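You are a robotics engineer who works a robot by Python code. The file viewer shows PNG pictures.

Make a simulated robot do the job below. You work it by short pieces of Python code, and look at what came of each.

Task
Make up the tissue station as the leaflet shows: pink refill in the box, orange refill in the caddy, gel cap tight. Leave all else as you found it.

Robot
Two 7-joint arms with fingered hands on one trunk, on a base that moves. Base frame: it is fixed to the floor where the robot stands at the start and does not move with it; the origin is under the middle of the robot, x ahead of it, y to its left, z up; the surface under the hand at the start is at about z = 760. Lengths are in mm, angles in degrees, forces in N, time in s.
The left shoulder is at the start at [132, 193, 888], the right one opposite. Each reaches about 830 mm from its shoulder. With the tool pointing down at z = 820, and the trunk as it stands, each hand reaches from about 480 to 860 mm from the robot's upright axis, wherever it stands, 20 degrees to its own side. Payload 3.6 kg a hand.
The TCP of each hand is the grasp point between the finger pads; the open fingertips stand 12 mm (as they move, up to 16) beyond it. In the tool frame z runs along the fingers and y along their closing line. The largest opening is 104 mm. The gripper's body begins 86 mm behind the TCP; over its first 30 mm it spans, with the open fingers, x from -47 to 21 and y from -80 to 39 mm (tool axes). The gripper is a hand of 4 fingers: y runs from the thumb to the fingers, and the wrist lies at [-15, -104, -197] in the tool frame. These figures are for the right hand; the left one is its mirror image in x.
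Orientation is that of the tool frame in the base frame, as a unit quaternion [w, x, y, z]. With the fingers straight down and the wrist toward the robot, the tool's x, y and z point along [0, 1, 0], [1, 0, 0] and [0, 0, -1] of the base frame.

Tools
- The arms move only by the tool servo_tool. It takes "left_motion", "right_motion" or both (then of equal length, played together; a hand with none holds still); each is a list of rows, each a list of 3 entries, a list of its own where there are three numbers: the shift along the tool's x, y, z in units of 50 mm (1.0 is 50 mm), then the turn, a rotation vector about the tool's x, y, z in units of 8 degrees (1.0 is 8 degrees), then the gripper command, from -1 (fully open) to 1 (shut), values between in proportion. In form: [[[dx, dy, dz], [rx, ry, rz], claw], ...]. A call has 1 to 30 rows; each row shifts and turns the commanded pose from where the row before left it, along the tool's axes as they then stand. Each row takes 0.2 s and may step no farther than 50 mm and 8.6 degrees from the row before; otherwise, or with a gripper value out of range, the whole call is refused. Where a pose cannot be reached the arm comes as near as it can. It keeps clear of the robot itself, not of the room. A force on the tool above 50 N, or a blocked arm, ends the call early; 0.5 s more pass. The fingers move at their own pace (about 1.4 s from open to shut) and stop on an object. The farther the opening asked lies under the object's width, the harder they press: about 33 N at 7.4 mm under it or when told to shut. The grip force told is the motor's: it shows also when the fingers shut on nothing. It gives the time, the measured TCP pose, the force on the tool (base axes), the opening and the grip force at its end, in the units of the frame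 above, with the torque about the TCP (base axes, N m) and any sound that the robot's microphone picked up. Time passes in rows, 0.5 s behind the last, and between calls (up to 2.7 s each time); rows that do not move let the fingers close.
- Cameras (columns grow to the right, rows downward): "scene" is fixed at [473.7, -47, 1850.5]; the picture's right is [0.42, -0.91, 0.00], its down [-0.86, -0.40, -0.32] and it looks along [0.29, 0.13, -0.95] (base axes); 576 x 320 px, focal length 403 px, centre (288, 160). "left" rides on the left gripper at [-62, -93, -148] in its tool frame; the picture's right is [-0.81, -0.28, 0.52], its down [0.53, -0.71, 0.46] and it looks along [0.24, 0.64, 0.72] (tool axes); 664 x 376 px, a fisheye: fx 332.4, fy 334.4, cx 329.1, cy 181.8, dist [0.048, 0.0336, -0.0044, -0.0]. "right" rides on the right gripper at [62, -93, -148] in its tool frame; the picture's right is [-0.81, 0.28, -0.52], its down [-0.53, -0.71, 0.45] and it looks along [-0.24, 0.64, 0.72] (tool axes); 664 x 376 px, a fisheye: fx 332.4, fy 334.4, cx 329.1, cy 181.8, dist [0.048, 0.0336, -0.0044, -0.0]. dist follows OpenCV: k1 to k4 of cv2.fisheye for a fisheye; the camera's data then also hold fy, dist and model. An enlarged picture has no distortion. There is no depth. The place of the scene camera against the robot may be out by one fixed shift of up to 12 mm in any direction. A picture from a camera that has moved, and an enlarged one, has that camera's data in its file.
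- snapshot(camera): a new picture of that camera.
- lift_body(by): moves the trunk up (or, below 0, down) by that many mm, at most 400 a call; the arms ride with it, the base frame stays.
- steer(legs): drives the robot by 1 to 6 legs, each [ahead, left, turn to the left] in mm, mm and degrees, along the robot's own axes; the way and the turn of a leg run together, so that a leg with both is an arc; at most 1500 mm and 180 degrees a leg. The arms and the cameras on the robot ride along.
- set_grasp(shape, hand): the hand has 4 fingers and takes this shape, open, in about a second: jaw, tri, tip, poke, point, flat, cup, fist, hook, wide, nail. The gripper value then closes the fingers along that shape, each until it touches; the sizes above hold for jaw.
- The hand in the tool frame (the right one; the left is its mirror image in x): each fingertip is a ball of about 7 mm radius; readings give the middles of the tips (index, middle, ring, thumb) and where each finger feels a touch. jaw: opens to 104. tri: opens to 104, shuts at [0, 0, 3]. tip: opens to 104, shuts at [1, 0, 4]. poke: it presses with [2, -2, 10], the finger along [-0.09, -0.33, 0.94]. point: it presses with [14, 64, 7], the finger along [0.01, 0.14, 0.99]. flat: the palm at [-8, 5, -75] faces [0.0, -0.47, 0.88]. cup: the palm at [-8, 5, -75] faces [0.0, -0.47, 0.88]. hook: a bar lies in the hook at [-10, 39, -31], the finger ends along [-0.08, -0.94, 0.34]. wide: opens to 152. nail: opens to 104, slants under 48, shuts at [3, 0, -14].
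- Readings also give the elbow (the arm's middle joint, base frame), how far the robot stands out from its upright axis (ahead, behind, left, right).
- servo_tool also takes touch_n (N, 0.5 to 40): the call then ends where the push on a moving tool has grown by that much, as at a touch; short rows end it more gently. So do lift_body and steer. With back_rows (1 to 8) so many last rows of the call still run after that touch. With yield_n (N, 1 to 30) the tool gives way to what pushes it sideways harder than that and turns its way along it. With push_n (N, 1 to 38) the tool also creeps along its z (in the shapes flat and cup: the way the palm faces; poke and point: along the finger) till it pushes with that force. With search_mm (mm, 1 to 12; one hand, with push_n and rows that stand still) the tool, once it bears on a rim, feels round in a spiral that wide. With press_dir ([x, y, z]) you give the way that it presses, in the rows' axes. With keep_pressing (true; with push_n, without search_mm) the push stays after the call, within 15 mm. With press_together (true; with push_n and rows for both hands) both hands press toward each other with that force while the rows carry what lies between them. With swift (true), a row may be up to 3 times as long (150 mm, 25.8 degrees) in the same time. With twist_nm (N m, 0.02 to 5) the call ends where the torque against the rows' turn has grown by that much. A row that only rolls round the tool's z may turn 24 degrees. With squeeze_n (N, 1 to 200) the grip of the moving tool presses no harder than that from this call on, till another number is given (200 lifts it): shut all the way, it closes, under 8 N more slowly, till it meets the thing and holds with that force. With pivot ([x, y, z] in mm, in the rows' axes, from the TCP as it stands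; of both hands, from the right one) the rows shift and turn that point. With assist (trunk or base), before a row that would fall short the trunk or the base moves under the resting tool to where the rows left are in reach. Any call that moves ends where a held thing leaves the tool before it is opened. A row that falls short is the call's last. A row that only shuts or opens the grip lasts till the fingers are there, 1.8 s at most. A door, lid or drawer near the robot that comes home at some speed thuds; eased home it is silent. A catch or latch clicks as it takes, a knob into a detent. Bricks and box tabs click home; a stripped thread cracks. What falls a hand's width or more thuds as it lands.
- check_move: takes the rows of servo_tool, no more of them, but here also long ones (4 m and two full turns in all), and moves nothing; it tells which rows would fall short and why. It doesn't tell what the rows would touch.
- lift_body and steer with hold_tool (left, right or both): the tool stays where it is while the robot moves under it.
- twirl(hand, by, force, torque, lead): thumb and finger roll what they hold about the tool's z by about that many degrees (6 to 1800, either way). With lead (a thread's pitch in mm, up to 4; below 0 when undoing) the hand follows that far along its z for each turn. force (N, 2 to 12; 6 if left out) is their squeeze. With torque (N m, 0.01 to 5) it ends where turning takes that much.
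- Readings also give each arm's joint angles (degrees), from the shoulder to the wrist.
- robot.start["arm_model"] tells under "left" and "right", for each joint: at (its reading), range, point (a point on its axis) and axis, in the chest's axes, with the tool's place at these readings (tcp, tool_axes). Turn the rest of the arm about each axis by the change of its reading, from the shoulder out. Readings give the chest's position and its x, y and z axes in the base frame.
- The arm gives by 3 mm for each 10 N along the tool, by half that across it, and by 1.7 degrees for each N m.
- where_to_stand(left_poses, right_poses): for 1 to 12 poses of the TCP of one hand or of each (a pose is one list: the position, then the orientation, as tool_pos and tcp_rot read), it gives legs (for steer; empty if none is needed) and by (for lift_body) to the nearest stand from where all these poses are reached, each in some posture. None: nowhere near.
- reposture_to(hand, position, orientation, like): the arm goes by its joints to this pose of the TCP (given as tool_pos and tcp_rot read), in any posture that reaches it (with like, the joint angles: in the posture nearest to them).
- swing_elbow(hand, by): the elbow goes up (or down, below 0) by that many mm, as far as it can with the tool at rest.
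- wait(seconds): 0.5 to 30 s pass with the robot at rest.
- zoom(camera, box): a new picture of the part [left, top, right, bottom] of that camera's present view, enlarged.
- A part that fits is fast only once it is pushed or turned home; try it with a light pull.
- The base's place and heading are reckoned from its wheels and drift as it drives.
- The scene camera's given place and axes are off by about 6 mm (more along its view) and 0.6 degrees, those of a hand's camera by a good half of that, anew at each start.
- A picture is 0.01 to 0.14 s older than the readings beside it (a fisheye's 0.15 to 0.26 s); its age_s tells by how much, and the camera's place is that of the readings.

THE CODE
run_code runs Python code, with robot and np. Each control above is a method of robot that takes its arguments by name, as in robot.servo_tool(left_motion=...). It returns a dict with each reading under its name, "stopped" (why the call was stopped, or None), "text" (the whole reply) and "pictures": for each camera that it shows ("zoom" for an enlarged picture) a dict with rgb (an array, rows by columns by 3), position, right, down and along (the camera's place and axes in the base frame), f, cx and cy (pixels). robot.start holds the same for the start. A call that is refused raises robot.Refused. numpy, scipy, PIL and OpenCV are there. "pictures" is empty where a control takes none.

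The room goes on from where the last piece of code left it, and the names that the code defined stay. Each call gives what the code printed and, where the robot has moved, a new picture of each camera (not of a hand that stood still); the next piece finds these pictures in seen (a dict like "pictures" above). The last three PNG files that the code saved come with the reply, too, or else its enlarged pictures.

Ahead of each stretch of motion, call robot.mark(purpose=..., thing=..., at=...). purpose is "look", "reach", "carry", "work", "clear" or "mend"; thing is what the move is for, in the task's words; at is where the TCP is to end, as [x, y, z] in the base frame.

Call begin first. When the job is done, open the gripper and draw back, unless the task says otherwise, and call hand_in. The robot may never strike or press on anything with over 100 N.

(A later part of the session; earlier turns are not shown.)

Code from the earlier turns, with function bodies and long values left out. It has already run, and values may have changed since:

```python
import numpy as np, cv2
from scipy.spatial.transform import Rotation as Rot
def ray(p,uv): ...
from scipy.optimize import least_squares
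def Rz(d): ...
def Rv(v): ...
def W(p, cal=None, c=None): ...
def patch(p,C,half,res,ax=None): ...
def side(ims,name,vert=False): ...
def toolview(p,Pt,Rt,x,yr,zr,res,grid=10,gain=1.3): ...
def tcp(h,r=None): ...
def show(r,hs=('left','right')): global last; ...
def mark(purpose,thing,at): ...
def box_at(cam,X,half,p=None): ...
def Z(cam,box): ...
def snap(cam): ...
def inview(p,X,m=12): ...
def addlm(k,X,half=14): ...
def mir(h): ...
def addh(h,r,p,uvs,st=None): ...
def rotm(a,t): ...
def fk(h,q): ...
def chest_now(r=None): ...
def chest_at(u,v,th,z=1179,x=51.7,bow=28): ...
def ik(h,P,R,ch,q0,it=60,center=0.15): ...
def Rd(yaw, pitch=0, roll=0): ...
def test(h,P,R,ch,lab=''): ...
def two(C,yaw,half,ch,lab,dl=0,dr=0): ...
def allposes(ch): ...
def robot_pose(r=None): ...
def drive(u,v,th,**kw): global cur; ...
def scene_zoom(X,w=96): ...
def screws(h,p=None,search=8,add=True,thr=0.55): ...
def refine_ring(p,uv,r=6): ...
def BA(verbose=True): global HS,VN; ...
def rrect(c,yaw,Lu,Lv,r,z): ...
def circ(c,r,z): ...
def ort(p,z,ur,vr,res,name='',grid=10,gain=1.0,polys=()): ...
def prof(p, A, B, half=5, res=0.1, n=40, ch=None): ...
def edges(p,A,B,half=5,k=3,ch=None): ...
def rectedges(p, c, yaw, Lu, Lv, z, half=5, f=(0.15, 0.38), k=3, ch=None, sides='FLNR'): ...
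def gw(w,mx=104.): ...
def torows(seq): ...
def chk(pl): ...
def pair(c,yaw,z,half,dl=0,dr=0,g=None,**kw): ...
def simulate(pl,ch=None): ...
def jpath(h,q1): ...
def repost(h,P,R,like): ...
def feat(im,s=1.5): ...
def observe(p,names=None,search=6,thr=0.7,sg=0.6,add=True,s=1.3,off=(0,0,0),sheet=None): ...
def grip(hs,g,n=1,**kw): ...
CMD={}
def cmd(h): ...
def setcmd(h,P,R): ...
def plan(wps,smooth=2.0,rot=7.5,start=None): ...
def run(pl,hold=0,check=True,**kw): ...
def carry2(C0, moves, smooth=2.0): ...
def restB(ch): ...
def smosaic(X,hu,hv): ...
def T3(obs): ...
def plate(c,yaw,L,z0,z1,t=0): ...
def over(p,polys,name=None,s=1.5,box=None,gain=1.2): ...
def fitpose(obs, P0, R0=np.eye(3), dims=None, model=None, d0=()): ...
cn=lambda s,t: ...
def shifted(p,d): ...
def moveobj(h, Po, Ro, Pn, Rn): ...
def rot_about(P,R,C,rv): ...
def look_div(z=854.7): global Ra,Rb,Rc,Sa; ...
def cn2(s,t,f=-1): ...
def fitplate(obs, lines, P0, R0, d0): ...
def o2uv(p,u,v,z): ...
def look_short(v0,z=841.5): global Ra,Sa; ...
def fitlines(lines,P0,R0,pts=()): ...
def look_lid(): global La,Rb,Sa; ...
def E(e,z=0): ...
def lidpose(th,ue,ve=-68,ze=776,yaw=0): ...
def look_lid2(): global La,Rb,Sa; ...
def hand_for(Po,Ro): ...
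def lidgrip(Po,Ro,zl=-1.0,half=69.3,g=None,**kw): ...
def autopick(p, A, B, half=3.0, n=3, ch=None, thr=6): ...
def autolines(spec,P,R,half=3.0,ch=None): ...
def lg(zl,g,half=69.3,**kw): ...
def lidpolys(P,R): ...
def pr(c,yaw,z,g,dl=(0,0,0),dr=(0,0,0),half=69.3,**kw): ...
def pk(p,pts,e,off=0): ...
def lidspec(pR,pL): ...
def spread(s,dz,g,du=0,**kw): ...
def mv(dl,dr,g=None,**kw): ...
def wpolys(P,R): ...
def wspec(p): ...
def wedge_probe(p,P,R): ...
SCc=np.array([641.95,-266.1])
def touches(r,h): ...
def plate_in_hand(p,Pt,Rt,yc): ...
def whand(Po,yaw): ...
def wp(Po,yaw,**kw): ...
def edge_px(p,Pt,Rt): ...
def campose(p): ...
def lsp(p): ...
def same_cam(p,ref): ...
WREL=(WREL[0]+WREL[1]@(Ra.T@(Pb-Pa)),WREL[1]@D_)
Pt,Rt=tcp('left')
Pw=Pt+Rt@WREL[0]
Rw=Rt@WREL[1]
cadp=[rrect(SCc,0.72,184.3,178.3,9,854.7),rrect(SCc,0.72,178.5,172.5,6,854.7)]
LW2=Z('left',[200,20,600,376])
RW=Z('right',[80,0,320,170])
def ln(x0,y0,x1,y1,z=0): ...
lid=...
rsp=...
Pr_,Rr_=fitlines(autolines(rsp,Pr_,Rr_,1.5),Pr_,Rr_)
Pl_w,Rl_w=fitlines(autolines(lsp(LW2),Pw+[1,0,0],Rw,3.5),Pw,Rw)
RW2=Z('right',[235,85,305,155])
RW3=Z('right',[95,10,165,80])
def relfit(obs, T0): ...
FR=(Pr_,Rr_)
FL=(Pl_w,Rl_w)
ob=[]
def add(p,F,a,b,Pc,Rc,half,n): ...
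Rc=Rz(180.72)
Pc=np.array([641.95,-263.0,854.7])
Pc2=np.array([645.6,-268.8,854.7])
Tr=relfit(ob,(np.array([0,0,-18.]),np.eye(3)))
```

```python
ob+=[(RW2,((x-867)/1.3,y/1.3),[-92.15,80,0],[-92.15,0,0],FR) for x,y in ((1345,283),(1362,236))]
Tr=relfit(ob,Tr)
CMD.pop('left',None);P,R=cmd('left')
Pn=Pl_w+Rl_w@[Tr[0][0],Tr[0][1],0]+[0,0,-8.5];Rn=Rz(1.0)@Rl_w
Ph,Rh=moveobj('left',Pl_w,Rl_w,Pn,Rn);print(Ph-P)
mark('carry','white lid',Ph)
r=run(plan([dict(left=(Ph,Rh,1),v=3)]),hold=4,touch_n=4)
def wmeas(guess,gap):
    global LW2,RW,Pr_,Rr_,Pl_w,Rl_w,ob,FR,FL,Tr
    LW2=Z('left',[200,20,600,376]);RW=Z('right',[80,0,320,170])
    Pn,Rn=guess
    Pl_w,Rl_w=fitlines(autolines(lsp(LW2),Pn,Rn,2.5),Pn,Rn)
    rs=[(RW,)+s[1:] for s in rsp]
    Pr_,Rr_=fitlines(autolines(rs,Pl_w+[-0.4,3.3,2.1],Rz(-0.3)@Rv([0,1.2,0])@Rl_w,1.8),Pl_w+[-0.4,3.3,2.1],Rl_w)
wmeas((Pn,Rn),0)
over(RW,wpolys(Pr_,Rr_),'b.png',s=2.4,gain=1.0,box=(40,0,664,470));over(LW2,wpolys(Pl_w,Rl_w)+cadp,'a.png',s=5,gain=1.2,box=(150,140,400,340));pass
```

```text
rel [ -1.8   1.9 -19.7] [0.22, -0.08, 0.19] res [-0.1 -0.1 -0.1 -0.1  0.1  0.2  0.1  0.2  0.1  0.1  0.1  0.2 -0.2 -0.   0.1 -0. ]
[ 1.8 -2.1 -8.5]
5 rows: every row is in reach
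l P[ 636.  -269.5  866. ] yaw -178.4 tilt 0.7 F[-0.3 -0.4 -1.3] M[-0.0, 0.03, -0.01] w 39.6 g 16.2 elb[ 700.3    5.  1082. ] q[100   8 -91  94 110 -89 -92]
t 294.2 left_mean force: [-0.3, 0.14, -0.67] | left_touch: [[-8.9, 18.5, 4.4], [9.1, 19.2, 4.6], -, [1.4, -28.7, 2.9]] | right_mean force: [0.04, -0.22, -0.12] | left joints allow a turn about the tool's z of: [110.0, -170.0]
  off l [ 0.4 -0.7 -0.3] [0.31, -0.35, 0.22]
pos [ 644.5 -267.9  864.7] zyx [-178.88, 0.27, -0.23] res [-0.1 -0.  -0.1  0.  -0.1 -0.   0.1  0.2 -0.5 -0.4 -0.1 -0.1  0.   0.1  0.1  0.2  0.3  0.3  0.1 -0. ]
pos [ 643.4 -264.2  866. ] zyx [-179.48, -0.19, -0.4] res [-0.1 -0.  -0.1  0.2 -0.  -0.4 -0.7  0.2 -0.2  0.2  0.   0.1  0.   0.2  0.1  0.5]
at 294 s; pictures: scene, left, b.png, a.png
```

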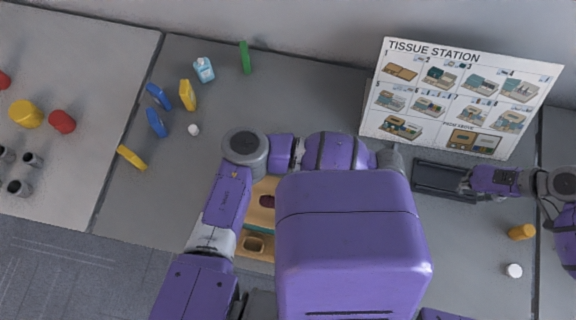

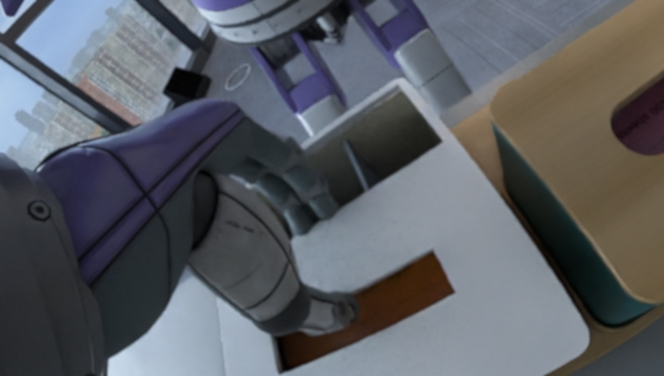

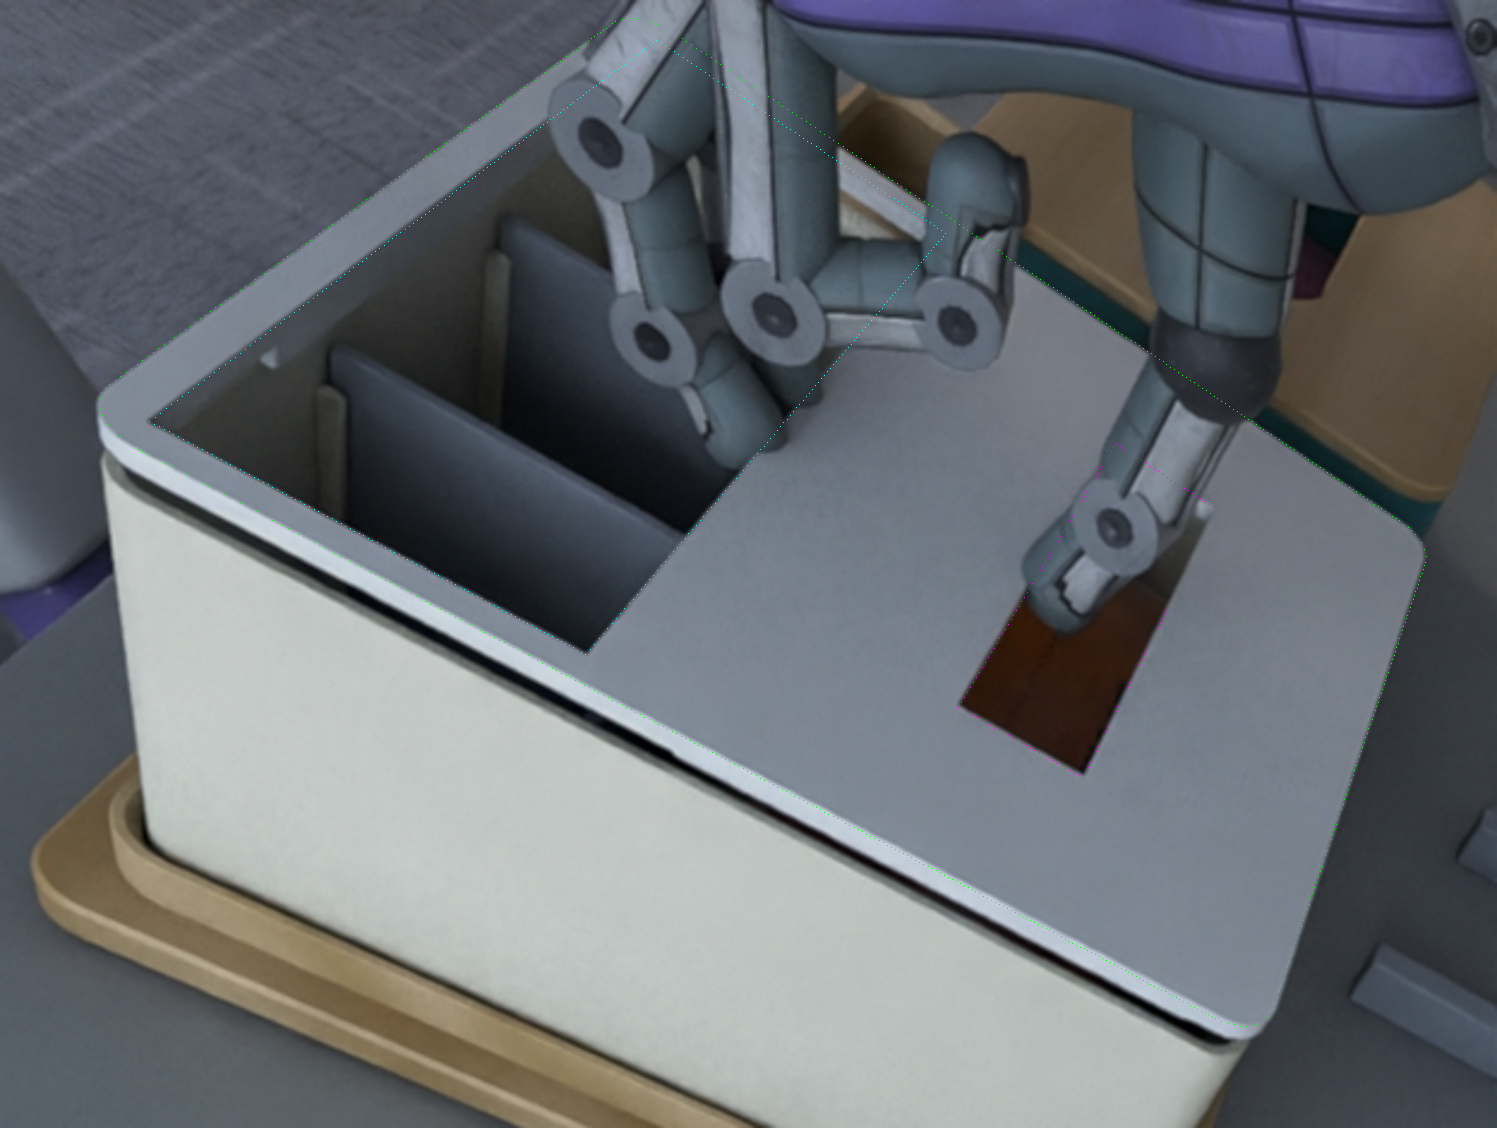

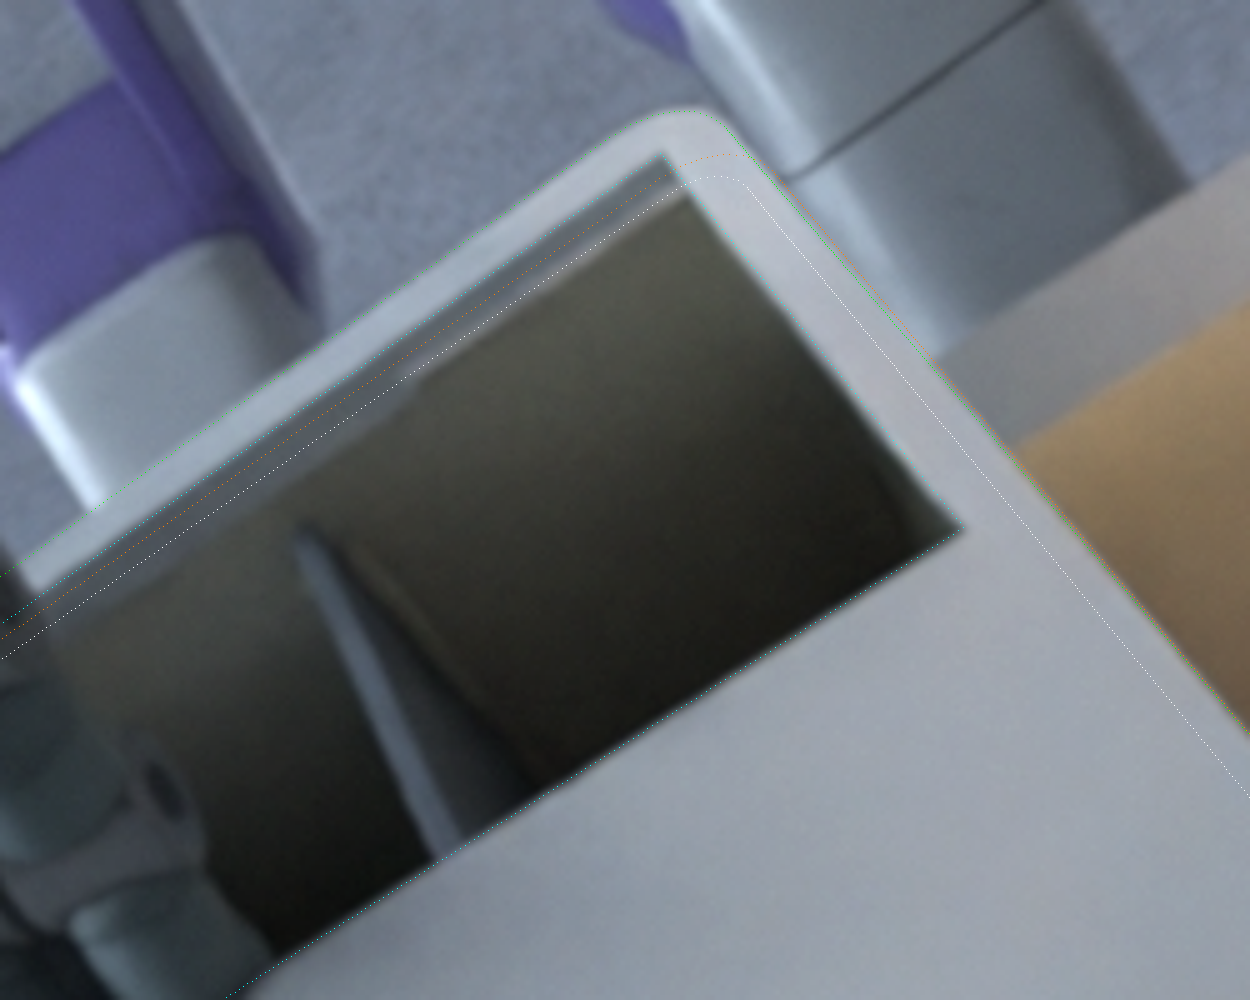

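```python
P,R=cmd('left')
mark('carry','white lid',P+[0,0,-9])
r=run(plan([dict(left=(P+[-0.7,-0.5,-9],Rz(-0.3)@R,1),v=2)]),hold=3,touch_n=4)
wmeas((Pl_w+[-0.7,-0.5,-8],Rl_w),0)
over(RW,[],'b.png',s=2.4,gain=1.0,box=(40,0,664,470));pass
```

```text
7 rows: every row is in reach
STOPPED stopped in row 7 (left hand): the force on the tool changed by as much as was asked; the commanded pose now lies on the row's line, as far along as the tool got
l P[ 635.2 -268.9  860. ] yaw -178.6 tilt 0.7 F[ 0.1 -0.   1.4] M[-0.02, 0.02, -0.08] w 40.0 g 15.6 elb[ 698.4    4.  1077.1] q[ 99   8 -91  94 110 -89 -93]
t 296.2 left_touch: [[-9.2, 19.8, 2.4], [9.0, 19.5, 3.3], -, [-0.1, -30.2, 2.9]] | left joints allow a turn about the tool's z of: [110.0, -170.0] | heard: snap | stopped in row 7 (left hand): the force on the tool changed by as much as was asked; the commanded pose now lies on the row's line, as far along as the tool got
  off l [0.3 0.4 2.7] [0.3, -0.35, 0.35]
pos [ 642.9 -268.6  858.3] zyx [-178.99, 2.68, -0.59] res [-0.1  0.   0.  -0.4 -0.3 -0.1 -0.1 -0.1  0.1 -0.   0.2  0.3  0.3  0.1]
pos [ 642.7 -264.6  860.8] zyx [-178.98, 0.22, -0.18] res [ 0.  -0.  -0.1 -0.2 -0.  -0.1 -0.   0.1  0.1  0.2]
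at 296 s; pictures: scene, left, b.png
```

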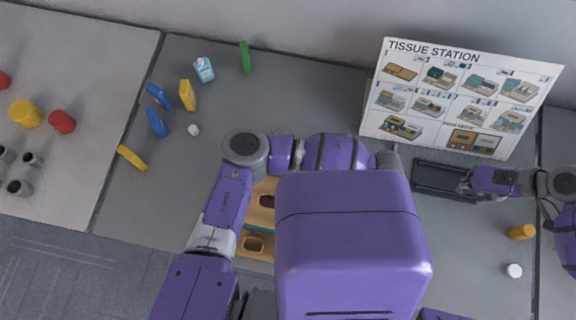

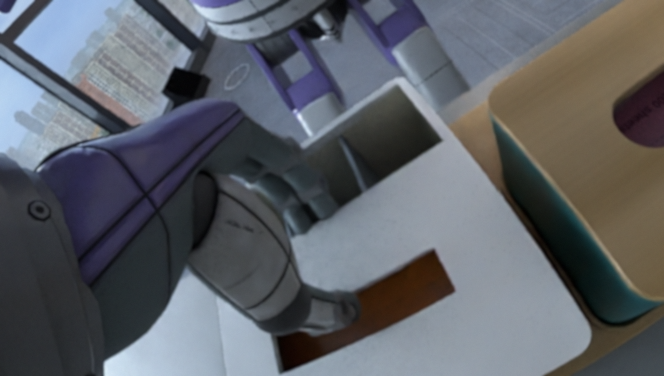

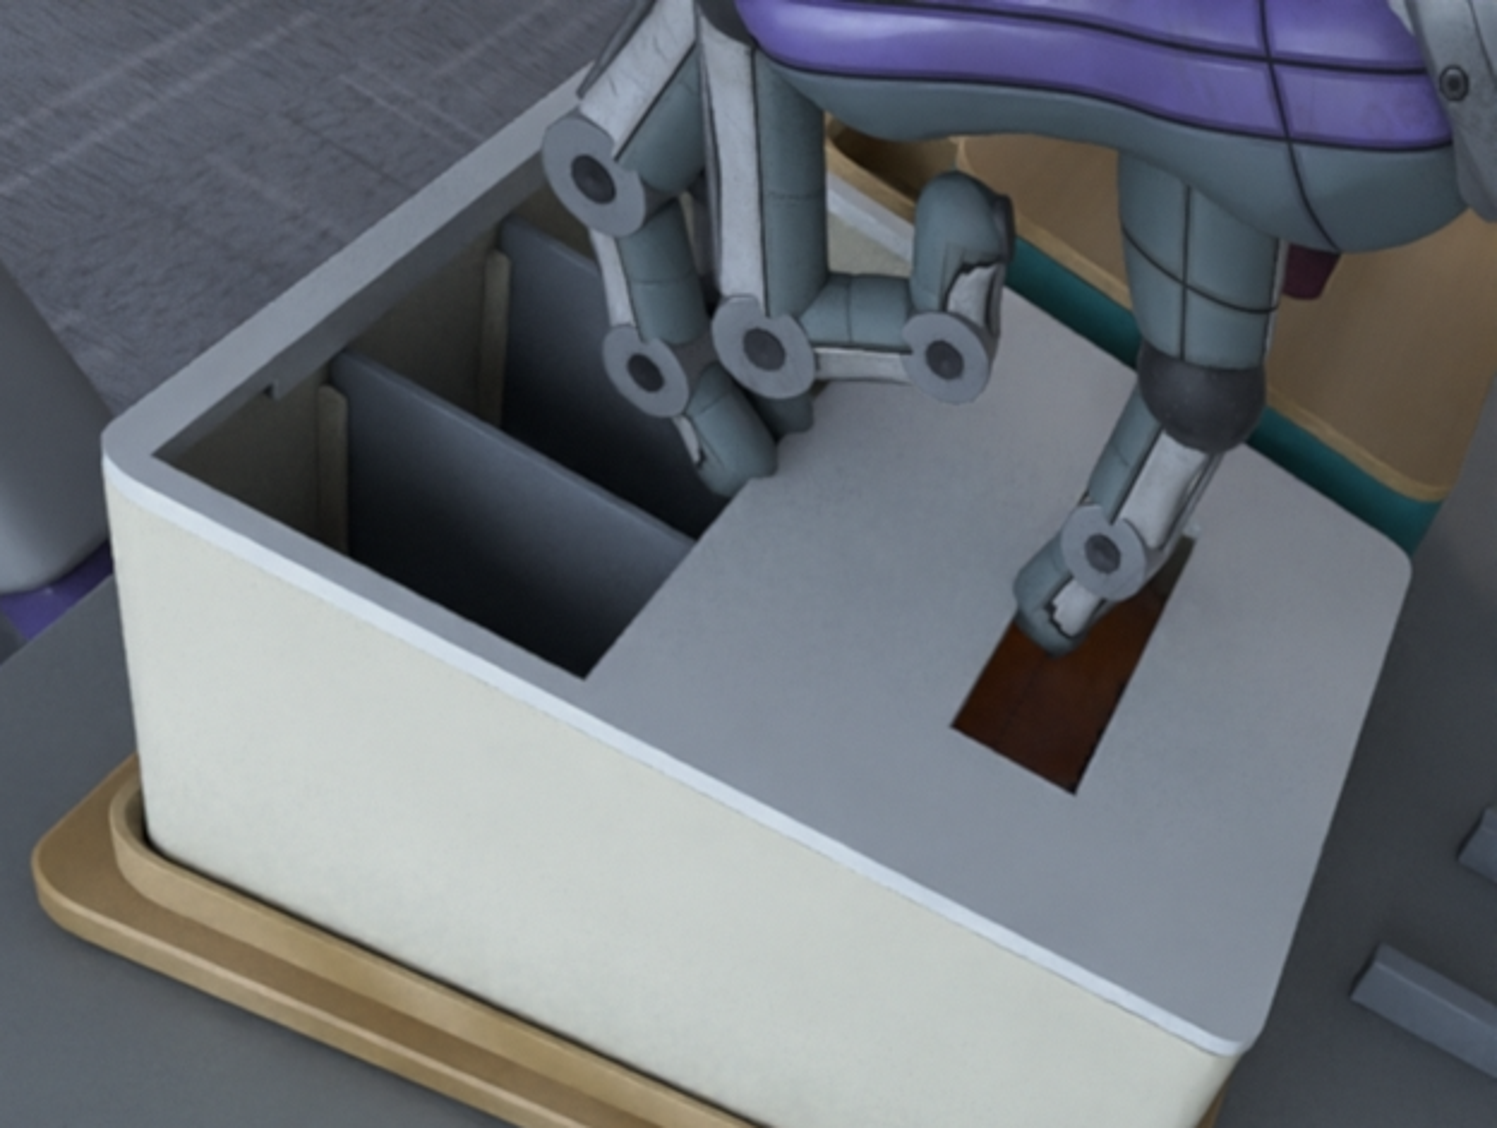

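```python
a=Z('scene',[365,80,460,150]);b=Z('scene',[455,80,550,165]);c=Z('scene',[375,35,470,105]);d_=Z('scene',[465,50,560,120])
side([over(x,[],s=1.6,gain=1.0) for x in (c,d_)],'a.png');side([over(x,[],s=1.6,gain=1.0) for x in (a,b)],'b.png')
```

```text
at 296 s; pictures: a.png, b.png
```

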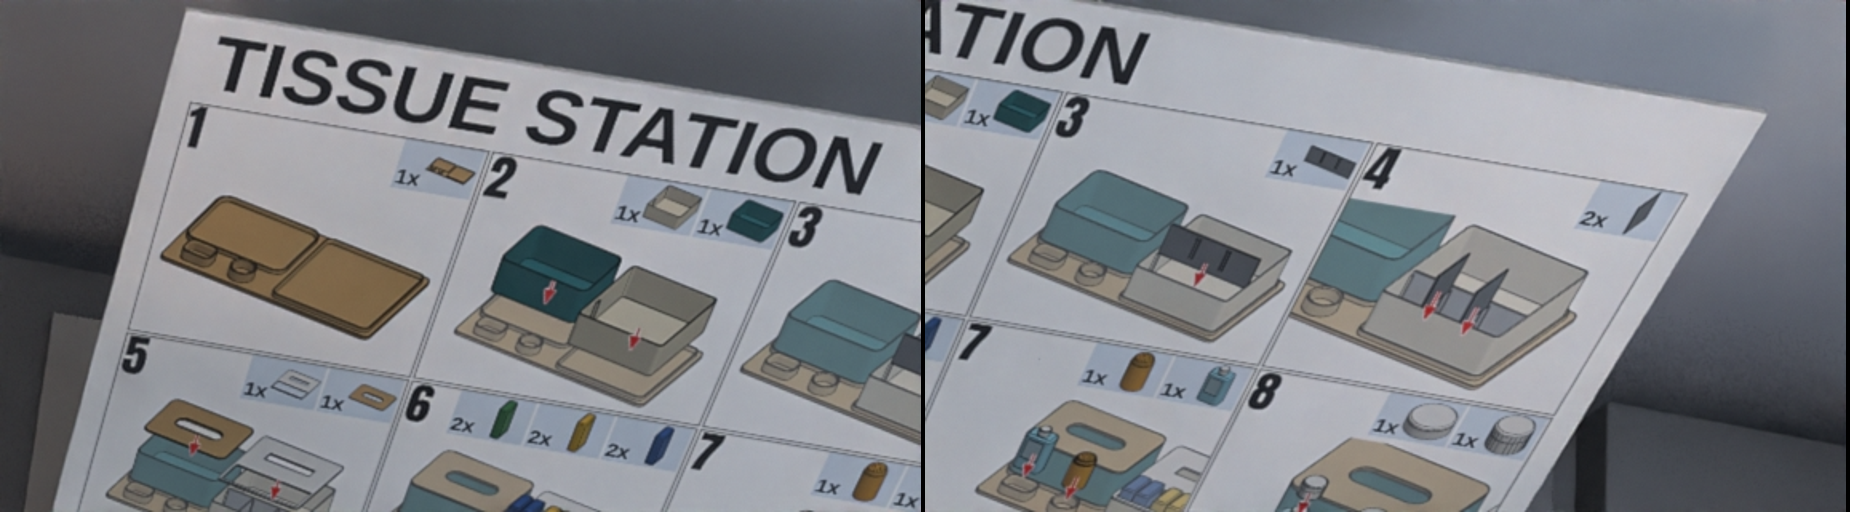

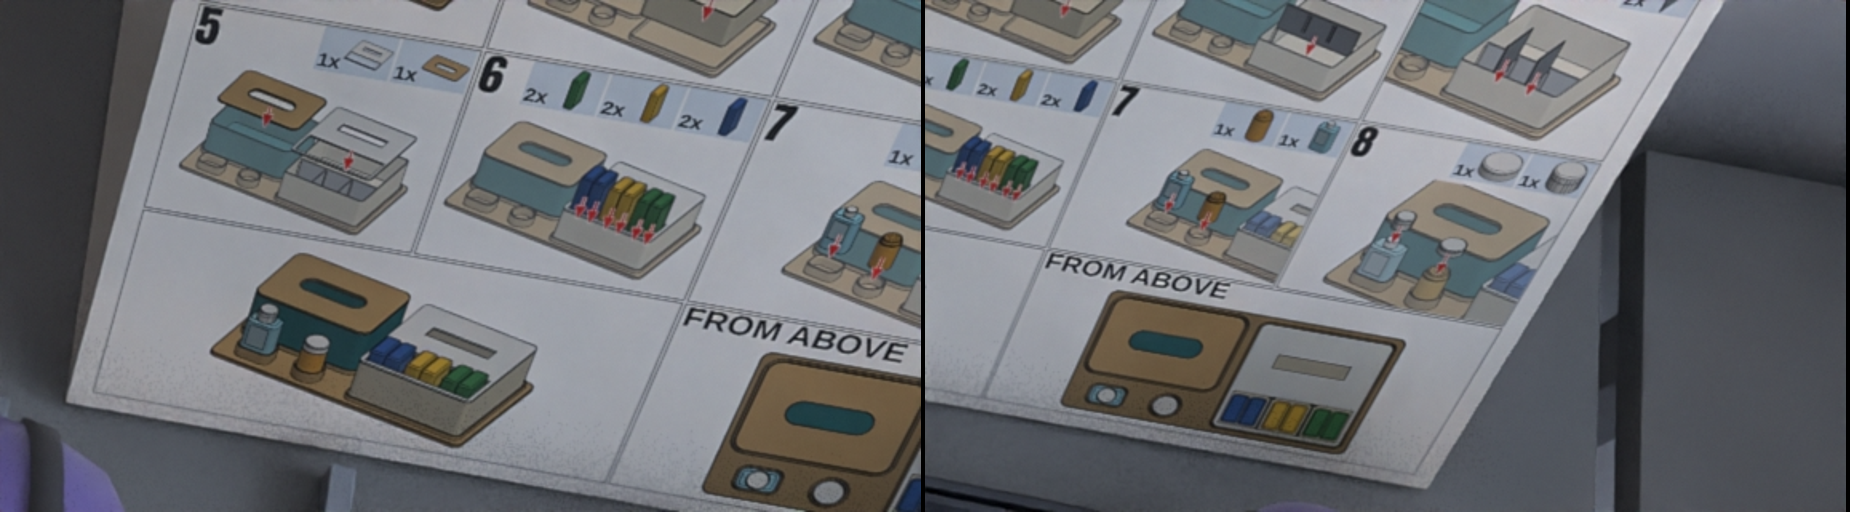

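```python
CMD.pop('left',None);P,R=cmd('left');Pc=np.array([641.5,-268.5,0])
mark('work','white lid',[641.5,-268.5,866])
pl=plan([dict(left=(P+[3,0,0],R,gw(58)),n=3),dict(left=(Pc+[-1,0,880],R,gw(58)),v=10),dict(left=(Pc+[0,0,880],R,gw(18)),n=3)],smooth=0)
r=run(pl)
r=run(plan([dict(left=(Pc+[0,0,862],R,gw(18)),v=4)]),touch_n=12)
SP=smosaic(np.array([820,310,830.]),150,110);SG=smosaic(np.array([1050,190,830.]),110,110);SR=smosaic(np.array([770,-680,820.]),170,90)
ort(SP,865,(680,980),(200,400),0.25,'a.png',10,1.3);ort(SG,865,(940,1140),(90,300),0.25,'b.png',10,1.3);ort(SR,865,(600,940),(-740,-580),0.25,'c.png',10,1.3);pass
```

```text
9 rows: every row is in reach
l P[ 641.6 -269.9  880. ] yaw -178.7 tilt 0.8 F[ 0.3 -0.2  1. ] M[0.03, -0.02, -0.04] w 18.1 g 0.2 elb[ 702.     3.2 1083.7] q[101   8 -89  94 111 -91 -92]
t 300.9 left joints allow a turn about the tool's z of: [110.0, -220.0] | heard: pop
  off l [ 0.1 -1.4 -0. ] [-0.07, 0.09, -0.16]
7 rows: every row is in reach
STOPPED stopped in row 7 (left hand): the force on the tool changed by as much as was asked; the commanded pose now lies on the row's line, as far along as the tool got
l P[ 642.  -269.   871.1] yaw -178.7 tilt 0.7 F[-0.4  0.4  1.2] M[0.01, -0.01, 0.02] w 18.9 g 0.1 elb[ 701.1    0.  1083.4] q[100   8 -90  93 110 -91 -93]
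t 302.8 left_touch: [-, -, -, [-3.7, -21.5, 11.8]] | left joints allow a turn about the tool's z of: [110.0, -170.0] | heard: snap | stopped in row 7 (left hand): the force on the tool changed by as much as was asked; the commanded pose now lies on the row's line, as far along as the tool got
  off l [ 0.5 -0.5  9.1] [-0.09, -0.07, -0.16]
at 303 s; pictures: scene, left, a.png, b.png, c.png
```

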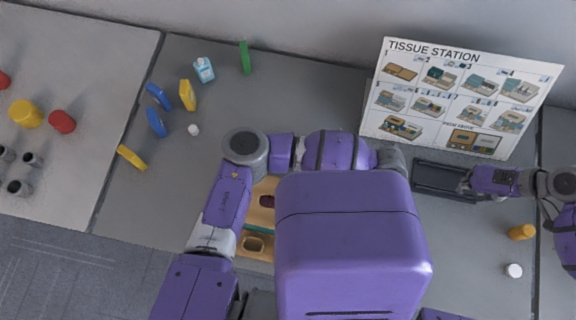

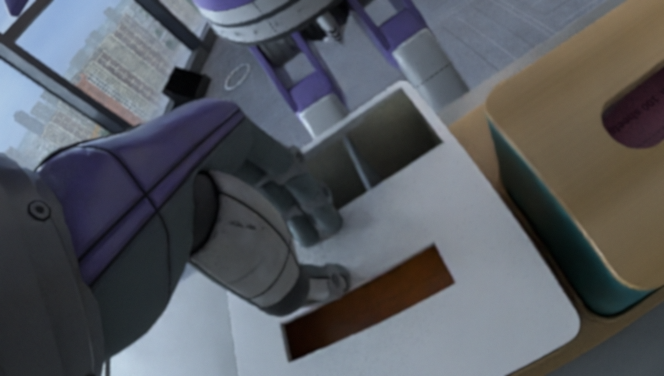

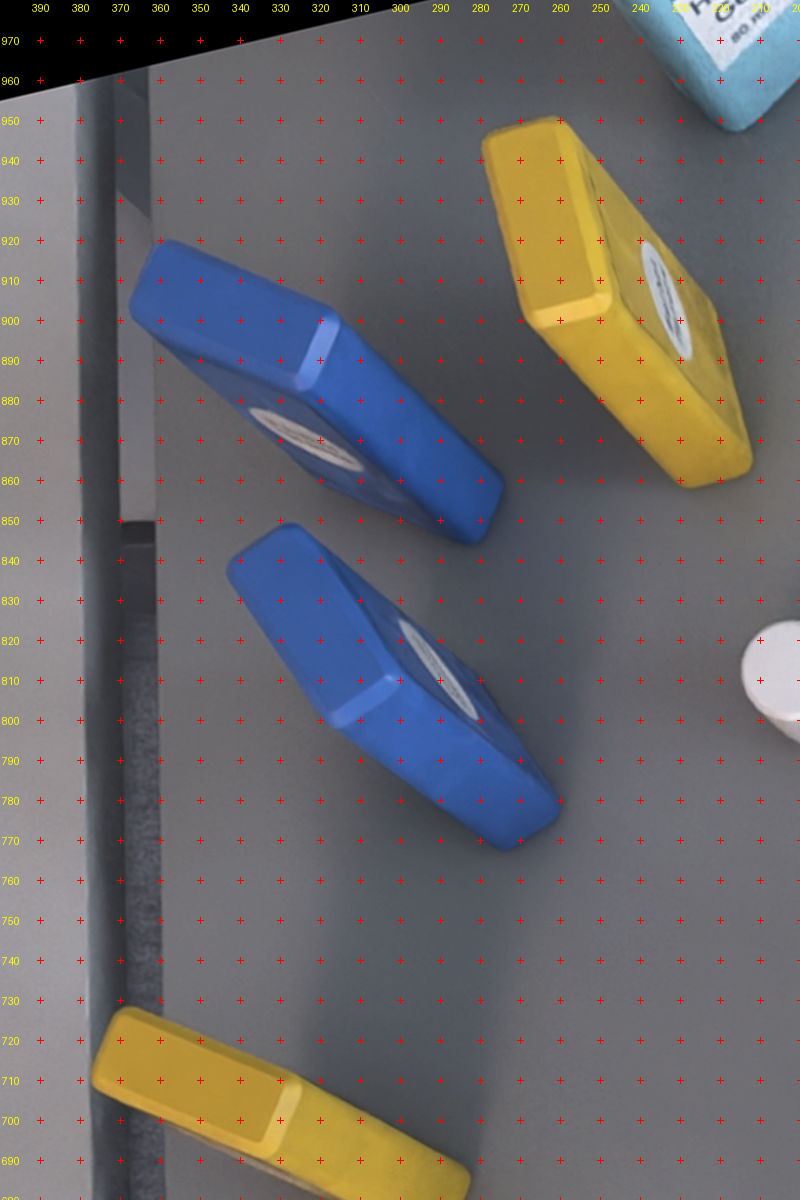

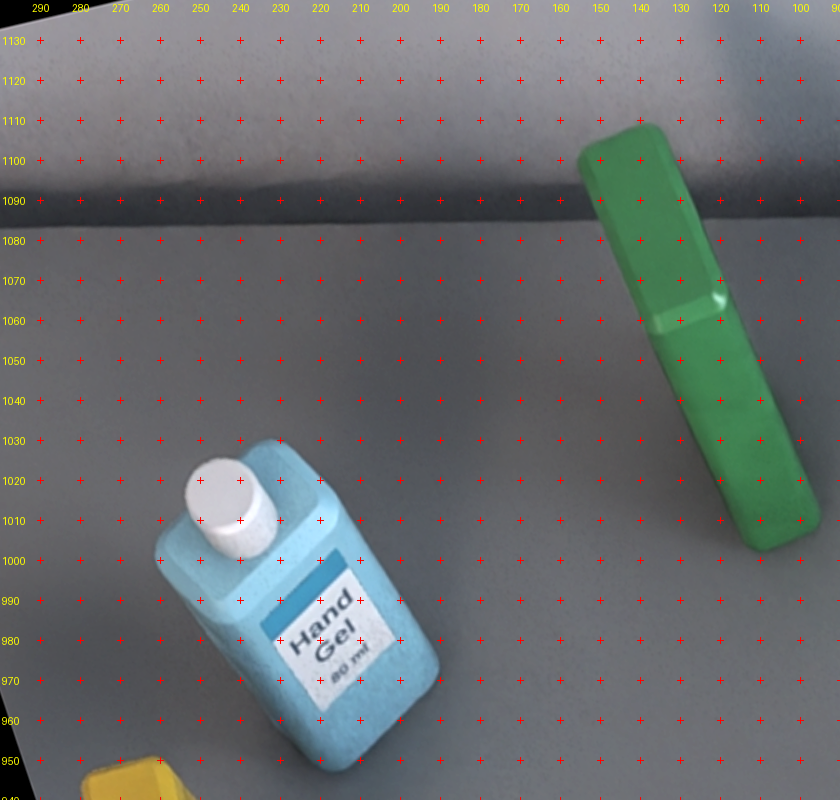

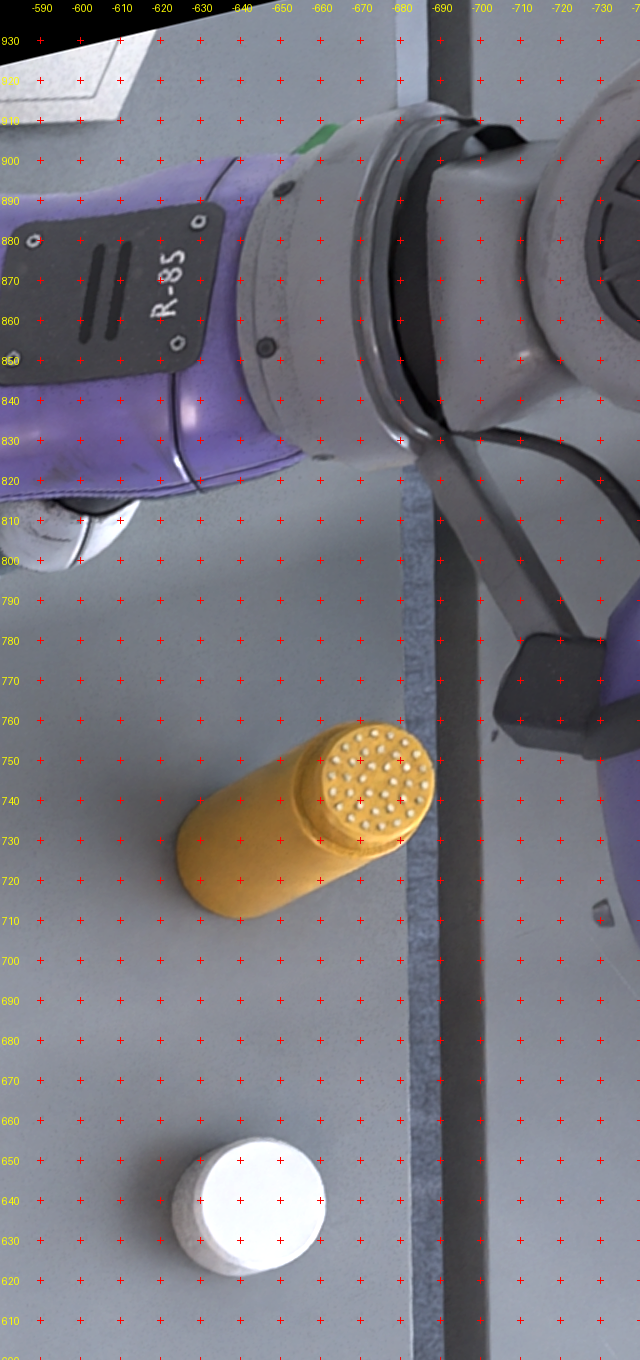

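```python
RW=Z('right',[80,0,320,170]);LW2=Z('left',[270,60,470,260])
Pn,Rn=np.array([643.5,-268.5,859.]),Rz(180.9)
Pl_w,Rl_w=fitlines(autolines(lsp(Z('left',[200,20,600,376])),Pn,Rn,2.5),Pn,Rn)
over(RW,[],'b.png',s=2.4,gain=1.0,box=(40,0,664,470));over(LW2,wpolys(Pl_w,Rl_w),'a.png',s=1.8,gain=1.8)
ch=chest_now()
PK={'blue1':(824.3,322.2,34.5),'blue2':(901.8,341.3,65),'yellow1':(709.5,351,67),'yellow2':(924.5,263.3,13),'green1':(1083.5,137,20.5)}
for k_,(u,v,y) in PK.items():
    for yy in (y,y-180): test('left',[u,v,860],Rd(yy),ch,k_+f' {yy:.0f}')
for v in (-197,-222,-255,-280,-312,-337):
    test('left',[586,v,872],Rd(-179),ch,f'pl {v}');test('right',[586,v,872],Rd(0),ch,f'pl0 {v}');test('right',[586,v,872],Rd(181),ch,f'pl180 {v}')
for yy in (-42,138): test('right',[885,-657,860],Rd(yy),ch,'green2')
for yy in (-50,40): test('left',[1015,245,830],Rd(yy),ch,'gel')
```

```text
pos [ 643.7 -268.4  859.7] zyx [-179.23, 0.24, -0.32] res [-0.1 -0.1 -0.1  0.1 -0.1  0.   0.1  0.2 -0.7 -0.3 -0.  -0.   0.   0.1  0.2  0.2  0.2  0.3  0.1  0.  -0.1 -0.1]
  blue1 34  l err   0.0 margin  43 (j6) q[ 32  57   6  95  36 -72  37] elb[ 445.  256. 1010.]
  blue1 -146l err  49.8 margin   0 (j6) q[ 101   43  -56   17   66 -115 -166] elb[ 642.  188. 1123.]
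  blue2 65  l err   0.0 margin  37 (j6) q[ 71  14  34  70 -31 -78  24] elb[626.  82. 975.]
  blue2 -115l err 104.7 margin   0 (j4) q[ 109   40  -33    2   49 -110 -154] elb[ 654.  179. 1162.]
  yellow1 67l err   0.0 margin  32 (j4) q[ 34 101 -40 112  45 -60 109] elb[ 420.  303. 1221.]
  yellow1 -113l err   0.0 margin   5 (j6) q[  86   66  -62   37  105 -110 -143] elb[ 538.  268. 1110.]
  yellow2 13l err   0.0 margin  55 (j6) q[ 64  57 -29  77  50 -60  19] elb[ 530.  248. 1045.]
  yellow2 -167l err  83.6 margin   0 (j1) q[ -66  147   43   11  133 -101  167] elb[ 673.  146. 1138.]
  green1 20 l err   0.0 margin  13 (j4) q[ 99  12   3  15  -6 -50  12] elb[ 701.   56. 1105.]
  green1 -160l err 153.8 margin   7 (j6) q[ 102   21  -43   25   52 -108 -160] elb[ 695.   88. 1118.]
  pl -197   l err   0.0 margin  28 (j4) q[ 99  21 -92 116 108 -86 -85] elb[ 688.   79. 1080.]
  pl0 -197  r err  24.4 margin   0 (j4) q[ 111    3 -117  144   43 -113  146] elb[ 710. -383. 1124.]
  pl180 -197r err   0.0 margin  28 (j6) q[100  19 -93 115 108 -87 -87] elb[ 690. -469. 1083.]
  pl -222   l err   0.0 margin  29 (j6) q[ 99  17 -92 112 108 -86 -84] elb[ 694.   54. 1078.]
  pl0 -222  r err  50.1 margin   0 (j4) q[ 108   10 -118  144   37 -115  142] elb[ 706. -420. 1109.]
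  pl180 -222r err   0.0 margin  26 (j4) q[100  24 -93 118 108 -87 -88] elb[ 683. -494. 1086.]
  pl -255   l err   0.0 margin  29 (j6) q[ 99  11 -92 107 108 -86 -83] elb[ 698.   21. 1075.]
  pl0 -255  r err  75.1 margin   0 (j4) q[  26   21  -61  144  -27 -115   46] elb[ 407. -479.  875.]
  pl180 -255r err   0.0 margin  22 (j4) q[100  31 -93 122 108 -88 -91] elb[ 670. -526. 1090.]
  pl -280   l err   0.0 margin  29 (j6) q[ 99   6 -91 103 108 -86 -83] elb[ 698.   -4. 1074.]
  pl0 -280  r err  99.4 margin   0 (j4) q[  35   34  -66  144  -16 -115   61] elb[ 450. -544.  906.]
  pl180 -280r err   0.0 margin  20 (j4) q[100  35 -93 124 108 -89 -93] elb[ 658. -550. 1094.]
  pl -312   l err   0.0 margin  23 (j2) q[ 98   0 -91  97 108 -86 -83] elb[ 697.  -36. 1073.]
  pl0 -312  r err 150.9 margin   0 (j4) q[  46   50  -73  144   -6 -115   76] elb[ 477. -613.  967.]
  pl180 -312r err   0.0 margin  18 (j4) q[100  42 -93 126 108 -90 -97] elb[ 640. -579. 1099.]
  pl -337   l err   0.0 margin  19 (j2) q[ 98  -4 -91  91 107 -87 -84] elb[ 693.  -61. 1072.]
  pl0 -337  r err 187.6 margin   0 (j4) q[ -7  25 -23 144 -14 -98  29] elb[ 259. -514.  924.]
  pl180 -337r err   0.0 margin  16 (j4) q[ 100   47  -93  128  107  -92 -100] elb[ 623. -600. 1103.]
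  green2    r err   0.0 margin  41 (j6) q[ 63  62 -37  91  35 -74  63] elb[ 514. -658. 1057.]
  green2    r err  54.4 margin   1 (j4) q[ 107   30  -41    3   50 -111 -167] elb[ 678. -534. 1148.]
  gel       l err  47.8 margin   9 (j4) q[ 96  31  -7  11  55 -70 -88] elb[ 664.  149. 1104.]
  gel       l err   0.0 margin  39 (j2) q[ 80  16  14  44 -14 -63  21] elb[ 655.   86. 1016.]
at 303 s; pictures: b.png, a.png
```

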